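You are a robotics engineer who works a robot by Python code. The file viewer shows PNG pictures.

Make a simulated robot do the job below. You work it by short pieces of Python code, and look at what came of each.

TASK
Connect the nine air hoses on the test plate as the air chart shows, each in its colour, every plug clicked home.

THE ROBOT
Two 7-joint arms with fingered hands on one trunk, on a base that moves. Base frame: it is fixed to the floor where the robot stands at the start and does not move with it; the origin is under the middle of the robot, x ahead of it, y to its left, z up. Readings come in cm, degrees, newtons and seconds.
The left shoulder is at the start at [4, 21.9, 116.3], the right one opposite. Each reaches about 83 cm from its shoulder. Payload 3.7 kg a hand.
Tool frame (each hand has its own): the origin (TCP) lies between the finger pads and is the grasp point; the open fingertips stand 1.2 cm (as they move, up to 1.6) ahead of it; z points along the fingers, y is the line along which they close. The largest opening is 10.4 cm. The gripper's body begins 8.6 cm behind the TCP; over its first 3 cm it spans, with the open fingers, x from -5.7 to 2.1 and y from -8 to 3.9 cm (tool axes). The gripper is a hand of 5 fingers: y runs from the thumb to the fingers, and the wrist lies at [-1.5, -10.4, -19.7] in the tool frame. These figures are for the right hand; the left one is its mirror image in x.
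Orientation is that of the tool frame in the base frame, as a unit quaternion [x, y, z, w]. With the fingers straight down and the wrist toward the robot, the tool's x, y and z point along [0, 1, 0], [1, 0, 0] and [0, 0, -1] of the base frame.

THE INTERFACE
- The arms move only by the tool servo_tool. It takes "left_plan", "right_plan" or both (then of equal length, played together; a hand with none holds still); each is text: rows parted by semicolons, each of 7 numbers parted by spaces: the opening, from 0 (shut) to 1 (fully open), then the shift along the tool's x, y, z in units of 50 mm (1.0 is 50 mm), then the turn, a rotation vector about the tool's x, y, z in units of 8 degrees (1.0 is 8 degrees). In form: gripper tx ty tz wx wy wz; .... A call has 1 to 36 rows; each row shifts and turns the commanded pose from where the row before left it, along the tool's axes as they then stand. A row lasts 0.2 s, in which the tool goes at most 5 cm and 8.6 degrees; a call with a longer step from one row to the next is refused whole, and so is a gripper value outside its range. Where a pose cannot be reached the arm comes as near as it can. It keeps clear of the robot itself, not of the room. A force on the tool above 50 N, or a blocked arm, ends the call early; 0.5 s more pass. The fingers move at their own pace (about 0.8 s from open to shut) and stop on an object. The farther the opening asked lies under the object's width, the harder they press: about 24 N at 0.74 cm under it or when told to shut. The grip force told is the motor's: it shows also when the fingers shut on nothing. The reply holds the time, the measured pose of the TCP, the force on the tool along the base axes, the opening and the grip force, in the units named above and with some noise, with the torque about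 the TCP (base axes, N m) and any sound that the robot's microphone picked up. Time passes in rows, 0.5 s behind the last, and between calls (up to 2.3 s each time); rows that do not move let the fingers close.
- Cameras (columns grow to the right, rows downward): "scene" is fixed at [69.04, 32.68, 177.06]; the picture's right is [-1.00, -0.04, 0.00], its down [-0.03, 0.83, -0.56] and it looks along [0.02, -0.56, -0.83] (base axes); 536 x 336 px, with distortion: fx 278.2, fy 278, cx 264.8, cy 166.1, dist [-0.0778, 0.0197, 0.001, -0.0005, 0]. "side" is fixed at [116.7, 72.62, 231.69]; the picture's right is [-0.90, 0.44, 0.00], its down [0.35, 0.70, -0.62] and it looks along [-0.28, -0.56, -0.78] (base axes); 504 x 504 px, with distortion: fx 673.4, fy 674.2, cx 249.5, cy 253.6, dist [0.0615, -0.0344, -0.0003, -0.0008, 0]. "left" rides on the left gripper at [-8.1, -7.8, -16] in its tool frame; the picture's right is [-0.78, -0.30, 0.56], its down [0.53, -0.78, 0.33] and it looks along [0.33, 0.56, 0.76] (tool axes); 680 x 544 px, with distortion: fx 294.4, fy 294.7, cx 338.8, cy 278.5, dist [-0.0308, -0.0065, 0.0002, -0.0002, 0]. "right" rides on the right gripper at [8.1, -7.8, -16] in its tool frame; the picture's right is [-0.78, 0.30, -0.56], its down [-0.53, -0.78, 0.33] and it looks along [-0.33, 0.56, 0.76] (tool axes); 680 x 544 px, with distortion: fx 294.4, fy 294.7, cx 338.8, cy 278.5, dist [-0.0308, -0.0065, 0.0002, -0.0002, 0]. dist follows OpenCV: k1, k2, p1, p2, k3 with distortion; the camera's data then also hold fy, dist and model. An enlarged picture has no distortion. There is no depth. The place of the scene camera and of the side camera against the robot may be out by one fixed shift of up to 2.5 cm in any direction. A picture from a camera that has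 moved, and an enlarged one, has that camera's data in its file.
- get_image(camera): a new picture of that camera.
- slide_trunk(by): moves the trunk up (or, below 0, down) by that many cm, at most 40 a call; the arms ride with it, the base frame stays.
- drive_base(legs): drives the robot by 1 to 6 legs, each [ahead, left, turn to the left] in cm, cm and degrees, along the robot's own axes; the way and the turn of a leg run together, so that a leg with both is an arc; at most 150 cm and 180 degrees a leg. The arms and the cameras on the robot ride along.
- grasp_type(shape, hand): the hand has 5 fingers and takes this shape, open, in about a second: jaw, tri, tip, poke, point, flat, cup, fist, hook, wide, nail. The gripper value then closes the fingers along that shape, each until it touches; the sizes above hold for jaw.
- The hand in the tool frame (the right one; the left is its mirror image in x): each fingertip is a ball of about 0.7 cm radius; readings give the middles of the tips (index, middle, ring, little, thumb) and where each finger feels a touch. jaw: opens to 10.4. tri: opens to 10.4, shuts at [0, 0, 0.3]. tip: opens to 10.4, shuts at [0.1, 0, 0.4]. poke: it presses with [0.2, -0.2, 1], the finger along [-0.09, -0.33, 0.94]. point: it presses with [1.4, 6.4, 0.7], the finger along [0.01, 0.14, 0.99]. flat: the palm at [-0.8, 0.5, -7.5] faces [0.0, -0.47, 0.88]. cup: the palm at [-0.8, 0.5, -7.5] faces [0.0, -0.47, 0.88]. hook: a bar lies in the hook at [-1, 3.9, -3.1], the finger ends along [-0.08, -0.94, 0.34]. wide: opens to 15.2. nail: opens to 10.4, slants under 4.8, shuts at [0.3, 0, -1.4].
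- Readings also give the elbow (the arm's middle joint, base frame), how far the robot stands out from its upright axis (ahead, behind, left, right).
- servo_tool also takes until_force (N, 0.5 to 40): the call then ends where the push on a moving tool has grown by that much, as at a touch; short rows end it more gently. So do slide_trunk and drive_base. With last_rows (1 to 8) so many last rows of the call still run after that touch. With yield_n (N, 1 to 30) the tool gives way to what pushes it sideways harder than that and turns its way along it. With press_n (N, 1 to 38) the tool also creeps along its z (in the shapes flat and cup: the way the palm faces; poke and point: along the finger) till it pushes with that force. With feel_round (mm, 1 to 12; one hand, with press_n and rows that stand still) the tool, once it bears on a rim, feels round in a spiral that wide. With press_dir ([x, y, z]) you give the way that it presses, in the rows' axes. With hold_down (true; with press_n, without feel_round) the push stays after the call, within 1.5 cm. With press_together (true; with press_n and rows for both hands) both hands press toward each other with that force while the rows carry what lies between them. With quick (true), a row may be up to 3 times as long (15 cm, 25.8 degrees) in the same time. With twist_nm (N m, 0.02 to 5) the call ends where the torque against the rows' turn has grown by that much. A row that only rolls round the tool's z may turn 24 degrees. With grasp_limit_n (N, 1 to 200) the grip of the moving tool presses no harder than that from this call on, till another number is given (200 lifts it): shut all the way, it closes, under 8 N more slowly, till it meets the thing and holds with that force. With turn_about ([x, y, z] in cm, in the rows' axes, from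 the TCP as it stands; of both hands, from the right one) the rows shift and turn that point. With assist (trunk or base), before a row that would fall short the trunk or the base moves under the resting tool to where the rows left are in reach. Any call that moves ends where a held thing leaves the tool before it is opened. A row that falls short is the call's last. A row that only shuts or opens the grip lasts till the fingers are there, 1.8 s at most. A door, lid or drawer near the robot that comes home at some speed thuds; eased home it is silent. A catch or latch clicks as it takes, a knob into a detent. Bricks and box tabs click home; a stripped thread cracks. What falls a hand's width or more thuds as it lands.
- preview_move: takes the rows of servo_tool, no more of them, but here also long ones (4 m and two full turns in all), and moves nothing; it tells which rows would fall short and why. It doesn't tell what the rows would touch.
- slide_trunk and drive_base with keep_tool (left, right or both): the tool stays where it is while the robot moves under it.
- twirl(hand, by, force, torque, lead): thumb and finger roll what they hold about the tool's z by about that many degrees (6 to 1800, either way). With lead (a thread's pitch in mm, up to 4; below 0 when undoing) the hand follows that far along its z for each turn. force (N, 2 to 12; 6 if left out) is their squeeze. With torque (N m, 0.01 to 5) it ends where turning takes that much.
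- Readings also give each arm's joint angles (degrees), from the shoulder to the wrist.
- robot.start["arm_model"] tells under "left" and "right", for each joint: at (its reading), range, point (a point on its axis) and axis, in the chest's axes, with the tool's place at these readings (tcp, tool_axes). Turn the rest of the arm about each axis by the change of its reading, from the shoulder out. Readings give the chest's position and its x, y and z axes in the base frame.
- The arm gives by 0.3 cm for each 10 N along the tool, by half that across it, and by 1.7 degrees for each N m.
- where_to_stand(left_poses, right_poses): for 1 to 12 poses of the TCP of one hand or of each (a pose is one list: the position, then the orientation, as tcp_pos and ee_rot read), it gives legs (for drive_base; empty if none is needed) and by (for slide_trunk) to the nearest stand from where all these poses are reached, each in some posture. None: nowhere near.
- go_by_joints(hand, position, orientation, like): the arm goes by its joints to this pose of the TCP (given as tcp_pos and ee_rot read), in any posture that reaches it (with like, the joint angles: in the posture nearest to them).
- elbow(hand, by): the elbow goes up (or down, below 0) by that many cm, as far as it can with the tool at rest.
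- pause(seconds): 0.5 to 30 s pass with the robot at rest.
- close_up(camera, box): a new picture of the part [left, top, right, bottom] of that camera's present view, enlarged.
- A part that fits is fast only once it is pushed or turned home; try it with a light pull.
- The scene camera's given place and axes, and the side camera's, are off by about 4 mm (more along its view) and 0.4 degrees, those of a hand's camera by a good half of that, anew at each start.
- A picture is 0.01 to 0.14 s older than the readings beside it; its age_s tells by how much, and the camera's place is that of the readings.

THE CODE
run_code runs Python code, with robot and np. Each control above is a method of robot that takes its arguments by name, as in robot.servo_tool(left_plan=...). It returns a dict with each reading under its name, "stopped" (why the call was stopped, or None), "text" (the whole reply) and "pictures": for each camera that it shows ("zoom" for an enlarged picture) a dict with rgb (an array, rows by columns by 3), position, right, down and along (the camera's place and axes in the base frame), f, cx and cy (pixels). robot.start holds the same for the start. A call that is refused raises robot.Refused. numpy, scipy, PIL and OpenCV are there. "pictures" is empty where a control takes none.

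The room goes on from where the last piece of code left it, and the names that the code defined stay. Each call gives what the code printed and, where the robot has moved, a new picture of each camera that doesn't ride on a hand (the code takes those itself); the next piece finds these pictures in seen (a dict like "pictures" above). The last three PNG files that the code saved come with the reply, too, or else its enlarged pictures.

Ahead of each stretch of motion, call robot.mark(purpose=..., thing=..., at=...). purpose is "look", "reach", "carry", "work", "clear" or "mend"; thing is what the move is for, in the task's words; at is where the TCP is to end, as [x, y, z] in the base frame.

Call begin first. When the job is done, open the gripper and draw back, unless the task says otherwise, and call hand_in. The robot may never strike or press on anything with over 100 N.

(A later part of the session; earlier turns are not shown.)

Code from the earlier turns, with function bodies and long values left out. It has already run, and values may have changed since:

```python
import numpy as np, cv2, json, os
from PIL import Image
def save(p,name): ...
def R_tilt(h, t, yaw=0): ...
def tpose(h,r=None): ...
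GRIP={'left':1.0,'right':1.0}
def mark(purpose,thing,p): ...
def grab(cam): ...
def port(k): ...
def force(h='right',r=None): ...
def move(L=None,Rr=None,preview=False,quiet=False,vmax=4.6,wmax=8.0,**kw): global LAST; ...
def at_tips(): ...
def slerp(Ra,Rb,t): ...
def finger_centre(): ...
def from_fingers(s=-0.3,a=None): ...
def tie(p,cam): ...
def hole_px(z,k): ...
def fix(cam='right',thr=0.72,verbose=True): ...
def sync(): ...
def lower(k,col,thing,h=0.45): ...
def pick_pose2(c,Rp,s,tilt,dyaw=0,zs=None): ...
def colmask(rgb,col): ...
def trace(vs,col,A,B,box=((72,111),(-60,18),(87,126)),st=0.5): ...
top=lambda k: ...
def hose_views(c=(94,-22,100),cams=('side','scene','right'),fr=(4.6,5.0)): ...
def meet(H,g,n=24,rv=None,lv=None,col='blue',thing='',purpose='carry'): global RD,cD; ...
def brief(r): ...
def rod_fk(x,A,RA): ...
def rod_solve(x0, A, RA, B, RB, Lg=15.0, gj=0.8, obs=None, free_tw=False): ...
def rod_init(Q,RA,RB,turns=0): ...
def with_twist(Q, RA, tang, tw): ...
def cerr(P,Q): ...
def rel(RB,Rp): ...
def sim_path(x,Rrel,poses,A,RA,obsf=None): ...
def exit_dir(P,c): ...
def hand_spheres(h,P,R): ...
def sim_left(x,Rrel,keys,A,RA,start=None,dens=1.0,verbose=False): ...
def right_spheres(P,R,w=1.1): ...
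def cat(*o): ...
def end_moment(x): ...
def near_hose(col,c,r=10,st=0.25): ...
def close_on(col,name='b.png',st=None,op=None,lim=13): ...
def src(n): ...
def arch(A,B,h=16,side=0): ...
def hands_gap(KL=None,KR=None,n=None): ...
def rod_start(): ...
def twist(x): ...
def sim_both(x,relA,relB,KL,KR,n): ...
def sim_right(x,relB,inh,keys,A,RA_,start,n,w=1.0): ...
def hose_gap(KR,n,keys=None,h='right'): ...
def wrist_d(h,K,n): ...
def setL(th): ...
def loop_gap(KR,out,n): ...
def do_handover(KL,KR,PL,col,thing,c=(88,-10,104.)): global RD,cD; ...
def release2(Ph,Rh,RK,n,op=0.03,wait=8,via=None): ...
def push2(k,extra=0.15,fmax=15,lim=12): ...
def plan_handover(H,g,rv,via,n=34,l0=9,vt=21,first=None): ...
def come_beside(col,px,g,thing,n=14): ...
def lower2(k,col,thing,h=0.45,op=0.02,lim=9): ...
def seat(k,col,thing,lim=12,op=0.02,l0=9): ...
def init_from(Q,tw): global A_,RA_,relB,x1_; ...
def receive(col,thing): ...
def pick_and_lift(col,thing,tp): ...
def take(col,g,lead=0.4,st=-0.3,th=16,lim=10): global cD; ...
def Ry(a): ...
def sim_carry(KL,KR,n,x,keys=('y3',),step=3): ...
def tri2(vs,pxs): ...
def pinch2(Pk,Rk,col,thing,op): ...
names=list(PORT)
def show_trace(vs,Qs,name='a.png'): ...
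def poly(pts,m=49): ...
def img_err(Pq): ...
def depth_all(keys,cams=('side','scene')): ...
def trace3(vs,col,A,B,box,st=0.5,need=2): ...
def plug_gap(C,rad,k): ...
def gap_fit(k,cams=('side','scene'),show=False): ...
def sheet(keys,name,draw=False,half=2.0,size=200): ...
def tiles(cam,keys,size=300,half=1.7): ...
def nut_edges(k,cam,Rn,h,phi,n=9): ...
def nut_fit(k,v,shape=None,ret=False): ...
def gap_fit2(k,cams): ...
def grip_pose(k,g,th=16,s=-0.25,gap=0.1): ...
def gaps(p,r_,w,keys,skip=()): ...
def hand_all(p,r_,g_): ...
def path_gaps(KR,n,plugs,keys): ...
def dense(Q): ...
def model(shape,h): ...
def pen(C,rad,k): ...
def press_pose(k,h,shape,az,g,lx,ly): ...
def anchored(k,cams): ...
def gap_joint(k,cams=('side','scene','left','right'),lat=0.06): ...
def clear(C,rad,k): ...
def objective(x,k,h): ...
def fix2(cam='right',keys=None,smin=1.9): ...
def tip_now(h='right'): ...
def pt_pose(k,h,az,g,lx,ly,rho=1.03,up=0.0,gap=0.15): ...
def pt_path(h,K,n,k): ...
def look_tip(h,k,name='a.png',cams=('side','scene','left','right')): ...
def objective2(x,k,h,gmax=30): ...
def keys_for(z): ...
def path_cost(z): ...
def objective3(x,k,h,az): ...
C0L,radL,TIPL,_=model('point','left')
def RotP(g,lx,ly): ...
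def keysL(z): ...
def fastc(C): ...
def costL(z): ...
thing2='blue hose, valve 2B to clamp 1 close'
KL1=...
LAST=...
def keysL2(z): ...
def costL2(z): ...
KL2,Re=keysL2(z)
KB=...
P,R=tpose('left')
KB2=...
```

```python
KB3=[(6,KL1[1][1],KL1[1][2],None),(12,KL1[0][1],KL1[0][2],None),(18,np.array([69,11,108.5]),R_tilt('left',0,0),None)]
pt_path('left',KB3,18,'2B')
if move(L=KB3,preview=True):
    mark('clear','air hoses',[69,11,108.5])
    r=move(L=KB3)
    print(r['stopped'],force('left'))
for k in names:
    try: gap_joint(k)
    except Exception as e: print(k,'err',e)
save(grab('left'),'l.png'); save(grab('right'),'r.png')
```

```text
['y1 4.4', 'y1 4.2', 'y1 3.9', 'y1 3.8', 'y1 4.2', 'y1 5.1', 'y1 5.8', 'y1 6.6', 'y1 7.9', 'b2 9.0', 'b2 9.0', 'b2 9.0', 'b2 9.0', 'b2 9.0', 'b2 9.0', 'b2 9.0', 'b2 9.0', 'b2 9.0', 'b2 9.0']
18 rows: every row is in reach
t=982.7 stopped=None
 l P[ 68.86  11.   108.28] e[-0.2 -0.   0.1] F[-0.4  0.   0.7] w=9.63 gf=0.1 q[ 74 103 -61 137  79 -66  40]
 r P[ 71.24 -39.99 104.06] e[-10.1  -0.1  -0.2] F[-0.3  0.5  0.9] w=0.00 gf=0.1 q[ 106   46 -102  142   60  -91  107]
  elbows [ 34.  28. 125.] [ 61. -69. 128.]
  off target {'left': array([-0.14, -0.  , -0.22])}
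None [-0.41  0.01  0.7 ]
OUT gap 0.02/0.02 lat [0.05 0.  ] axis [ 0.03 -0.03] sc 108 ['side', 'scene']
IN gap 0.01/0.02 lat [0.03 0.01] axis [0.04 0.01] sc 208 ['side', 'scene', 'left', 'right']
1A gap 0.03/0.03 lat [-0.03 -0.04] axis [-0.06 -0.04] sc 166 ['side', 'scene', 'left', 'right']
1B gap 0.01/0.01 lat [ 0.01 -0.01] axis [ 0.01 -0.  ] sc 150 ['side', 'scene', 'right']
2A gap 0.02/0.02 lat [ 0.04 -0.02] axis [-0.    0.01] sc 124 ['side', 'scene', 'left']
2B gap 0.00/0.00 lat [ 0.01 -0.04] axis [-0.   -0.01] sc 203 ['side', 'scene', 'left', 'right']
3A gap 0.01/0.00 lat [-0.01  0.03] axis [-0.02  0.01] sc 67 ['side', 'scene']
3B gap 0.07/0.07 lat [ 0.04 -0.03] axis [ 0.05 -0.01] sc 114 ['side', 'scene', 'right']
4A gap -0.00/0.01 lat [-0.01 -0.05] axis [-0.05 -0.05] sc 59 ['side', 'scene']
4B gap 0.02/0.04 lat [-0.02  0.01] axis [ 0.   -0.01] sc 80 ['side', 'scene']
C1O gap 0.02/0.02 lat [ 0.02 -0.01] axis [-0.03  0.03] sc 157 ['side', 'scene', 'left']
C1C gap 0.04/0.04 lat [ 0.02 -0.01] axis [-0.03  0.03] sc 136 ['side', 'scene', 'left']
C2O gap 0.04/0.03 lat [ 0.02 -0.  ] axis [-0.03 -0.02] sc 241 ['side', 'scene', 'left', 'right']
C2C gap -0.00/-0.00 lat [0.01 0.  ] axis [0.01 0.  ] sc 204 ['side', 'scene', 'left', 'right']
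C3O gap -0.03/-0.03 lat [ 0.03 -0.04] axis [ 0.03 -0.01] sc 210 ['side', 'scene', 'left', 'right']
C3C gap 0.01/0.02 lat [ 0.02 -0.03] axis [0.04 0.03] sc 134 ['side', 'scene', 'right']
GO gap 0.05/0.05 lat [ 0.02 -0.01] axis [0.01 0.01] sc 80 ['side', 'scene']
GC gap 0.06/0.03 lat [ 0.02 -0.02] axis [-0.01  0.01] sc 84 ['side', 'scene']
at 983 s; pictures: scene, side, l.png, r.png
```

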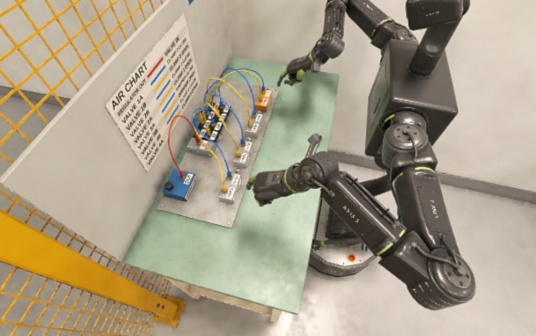

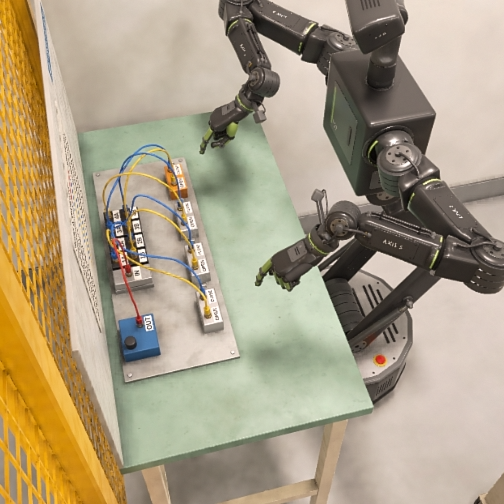

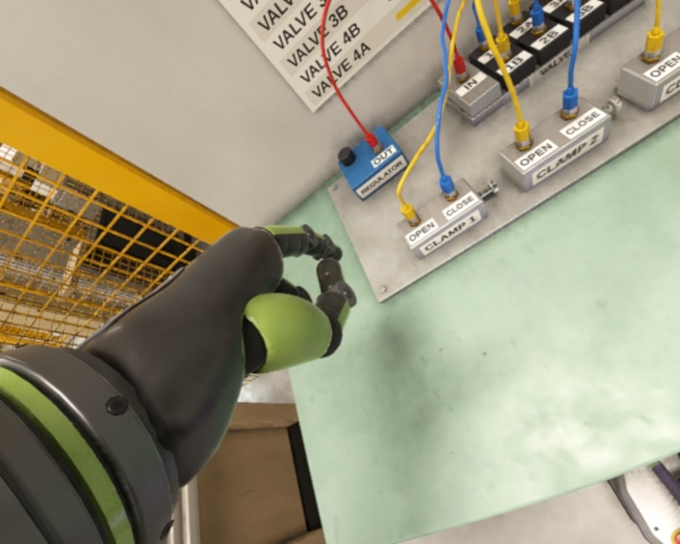

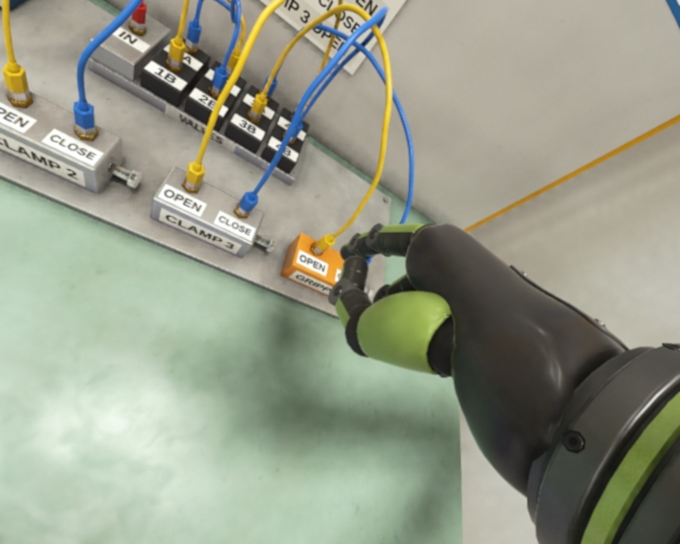

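```python
a=robot.close_up(camera='right',box=[120,0,330,168]); 
Image.fromarray(np.asarray(a['pictures']['zoom']['rgb']).astype(np.uint8)).save('z1.png')
a=robot.close_up(camera='scene',box=[90,10,290,190]); 
Image.fromarray(np.asarray(a['pictures']['zoom']['rgb']).astype(np.uint8)).save('z2.png')
a=robot.close_up(camera='side',box=[60,130,280,380]); 
Image.fromarray(np.asarray(a['pictures']['zoom']['rgb']).astype(np.uint8)).save('z3.png')
```

```text
at 983 s; pictures: z1.png, z2.png, z3.png
```

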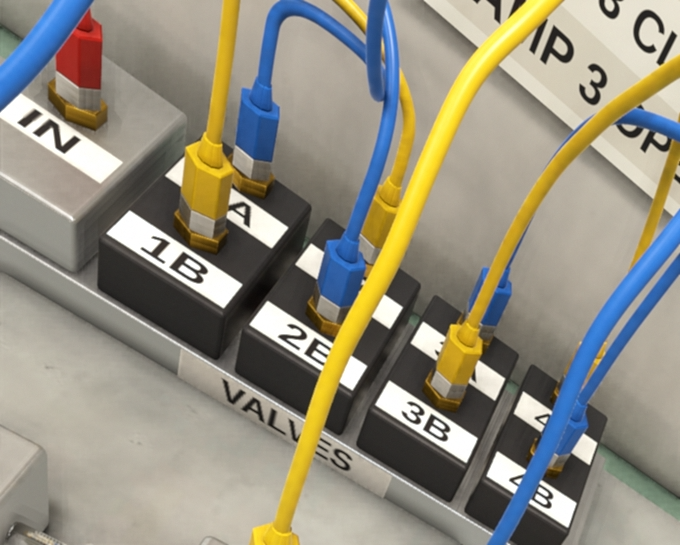

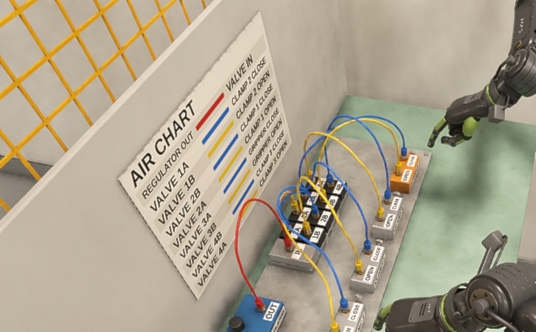

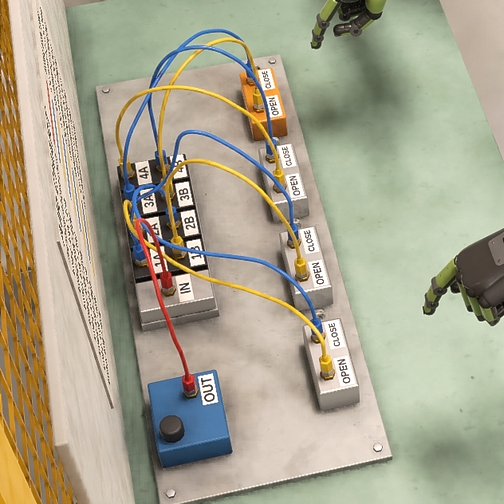

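```python
Image.fromarray(tiles('right',['1B','3B','GO','C3O'],size=380)).save('t1.png')
Image.fromarray(np.vstack([tiles('side',['3A','4A','4B','GC'],size=300),tiles('scene',['3A','4A','4B','GC'],size=300)])).save('t2.png')
Image.fromarray(tiles('left',['IN','2A','C1O','C1C'],size=380)).save('t3.png')
```

```text
at 983 s; pictures: t1.png, t2.png, t3.png
```

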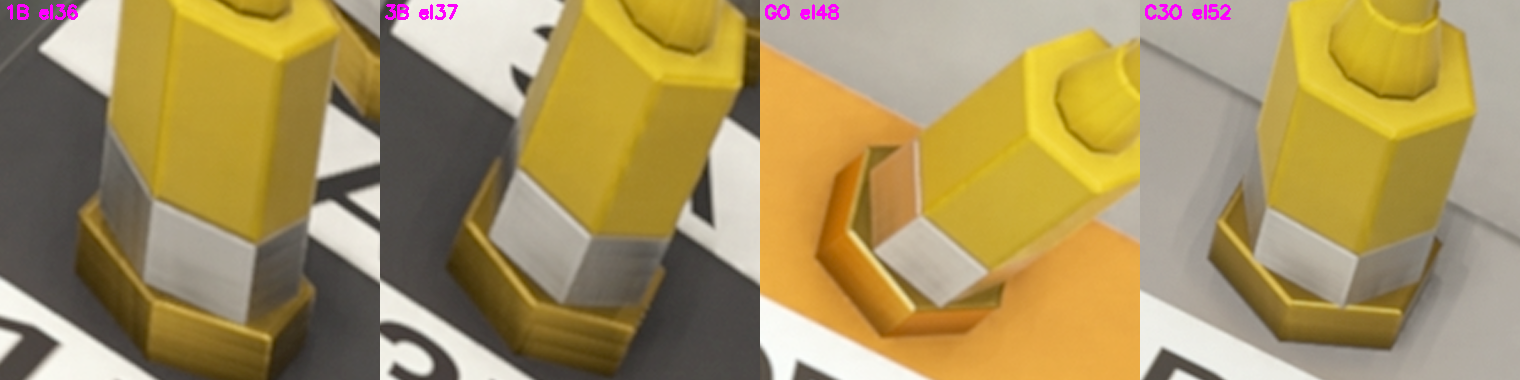

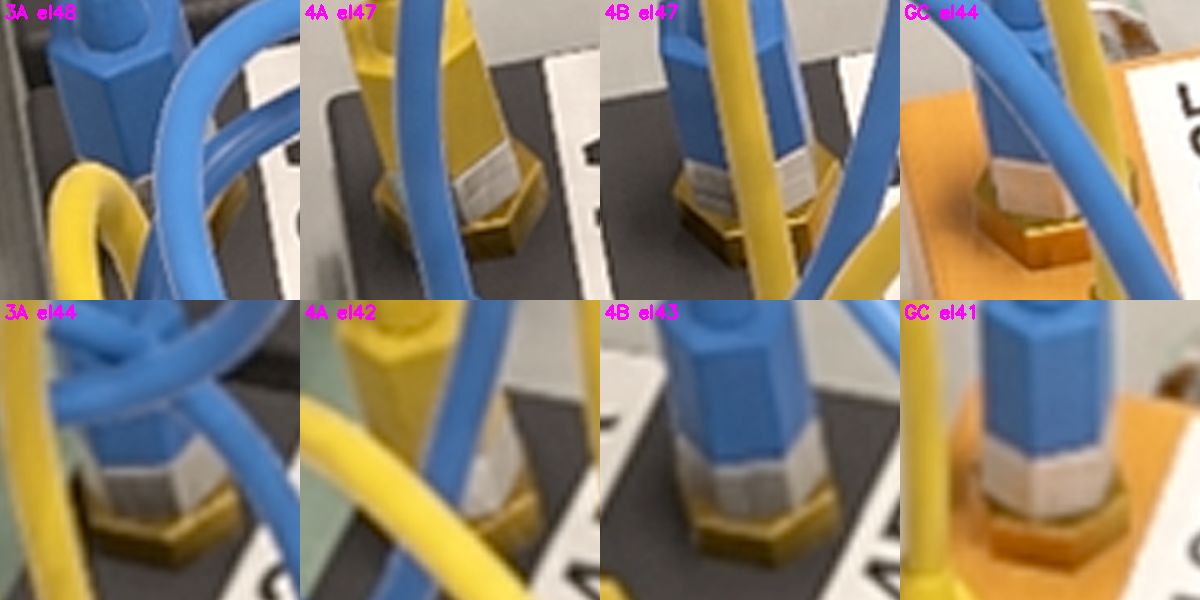

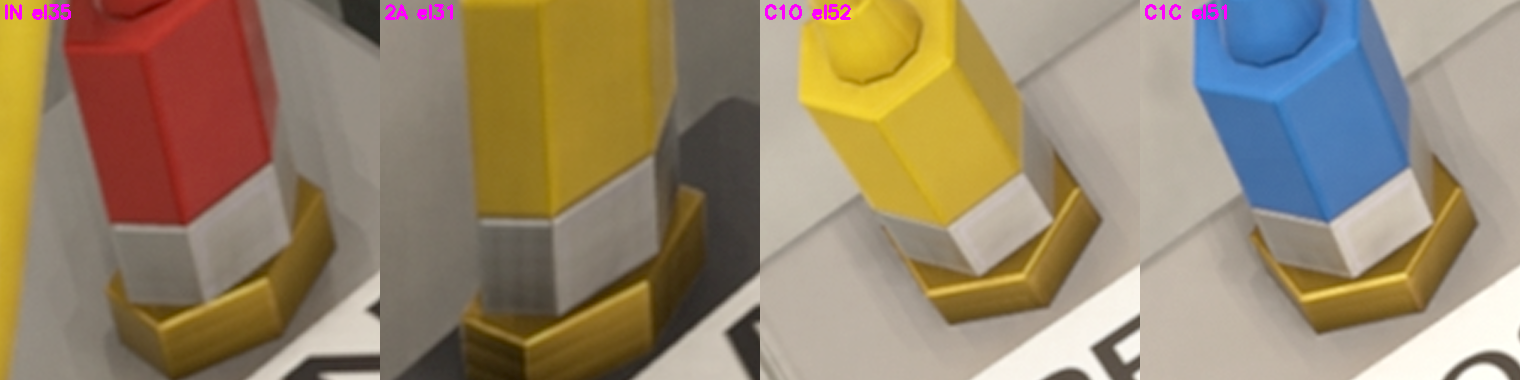

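```python
for h in ('left','right'):
    mark('clear','air hoses',tpose(h)[0])
    LAST=robot.grasp_type(shape='jaw',hand=h); sync(); GRIP[h]=1.0
    print(h,LAST['stopped'],LAST[h+'_grip_width'],force(h).round(1))
print([l for l in LAST['text'].split('\n') if 'sound' in l.lower() or 'width' in l or 'shape' in l])
for k in names:
    try: gap_joint(k)
    except Exception as e: print(k,'err',e)
```

```text
left None 9.62 [-0.5  0.1 -0.6]
right None 9.76 [ 0.1 -0.5 -0.2]
['left_grip_width: 10.38', 'left_shape: jaw', 'right_grip_width: 9.76', 'right_shape: jaw']
OUT gap -0.00/-0.00 lat [-0.01 -0.05] axis [ 0.01 -0.05] sc 165 ['side', 'scene', 'left']
IN gap 0.01/0.01 lat [0.03 0.01] axis [0.04 0.01] sc 205 ['side', 'scene', 'left', 'right']
1A gap 0.00/-0.00 lat [-0.03 -0.04] axis [-0.06 -0.04] sc 139 ['side', 'scene', 'right']
1B gap 0.01/0.01 lat [ 0.01 -0.  ] axis [ 0.02 -0.  ] sc 148 ['side', 'scene', 'right']
2A gap 0.00/0.00 lat [ 0.03 -0.02] axis [-0.02  0.02] sc 122 ['side', 'scene', 'left']
2B gap -0.01/-0.01 lat [ 0.01 -0.03] axis [-0.   -0.01] sc 203 ['side', 'scene', 'left', 'right']
3A gap 0.00/0.01 lat [-0.01  0.03] axis [-0.03  0.02] sc 68 ['side', 'scene']
3B gap 0.07/0.05 lat [ 0.04 -0.03] axis [ 0.05 -0.01] sc 113 ['side', 'scene', 'right']
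4A gap 0.00/0.02 lat [-0.01 -0.04] axis [-0.05 -0.05] sc 58 ['side', 'scene']
4B gap 0.01/0.02 lat [-0.01  0.01] axis [-0.   -0.01] sc 81 ['side', 'scene']
C1O gap 0.02/0.01 lat [ 0.01 -0.02] axis [-0.03  0.02] sc 157 ['side', 'scene', 'left']
C1C gap 0.04/0.04 lat [ 0.03 -0.  ] axis [-0.03  0.03] sc 137 ['side', 'scene', 'left']
C2O gap 0.03/0.03 lat [0.02 0.01] axis [-0.03 -0.02] sc 240 ['side', 'scene', 'left', 'right']
C2C gap -0.00/0.00 lat [ 0.01 -0.  ] axis [ 0.01 -0.  ] sc 203 ['side', 'scene', 'left', 'right']
C3O gap -0.04/-0.04 lat [ 0.02 -0.05] axis [ 0.02 -0.01] sc 209 ['side', 'scene', 'left', 'right']
C3C gap 0.01/0.02 lat [ 0.02 -0.03] axis [0.04 0.03] sc 134 ['side', 'scene', 'right']
GO gap 0.02/0.02 lat [-0.03 -0.03] axis [-0.01  0.01] sc 80 ['side', 'scene']
GC gap 0.03/0.04 lat [ 0.03 -0.04] axis [-0.01  0.01] sc 83 ['side', 'scene']
at 985 s; pictures: scene, side, 5344_zoom.png, 5346_zoom.png, 5348_zoom.png
```

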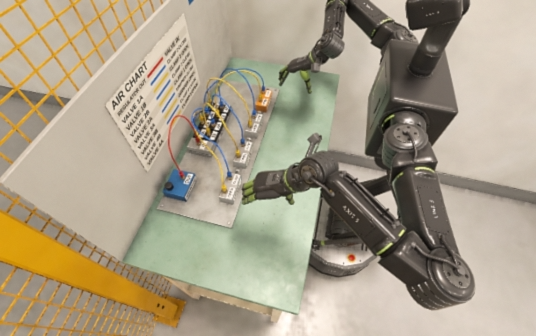

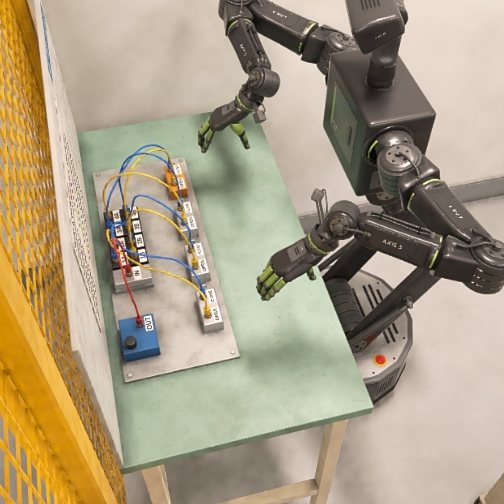

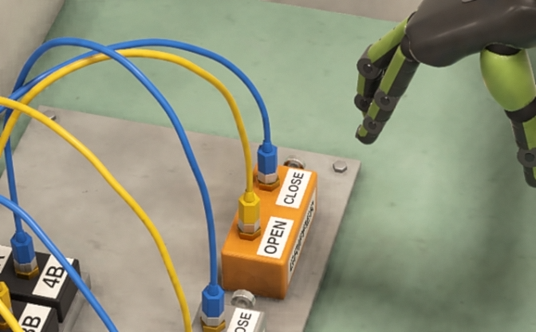

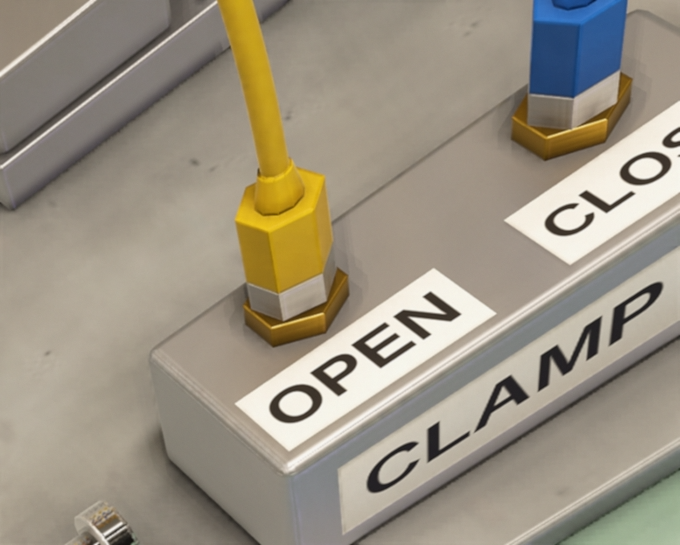

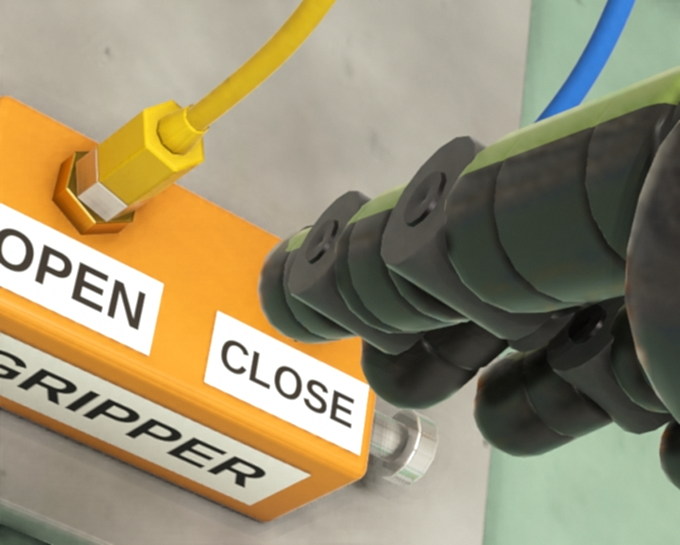

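Request:
hand_in()

```text
Handed in.
```

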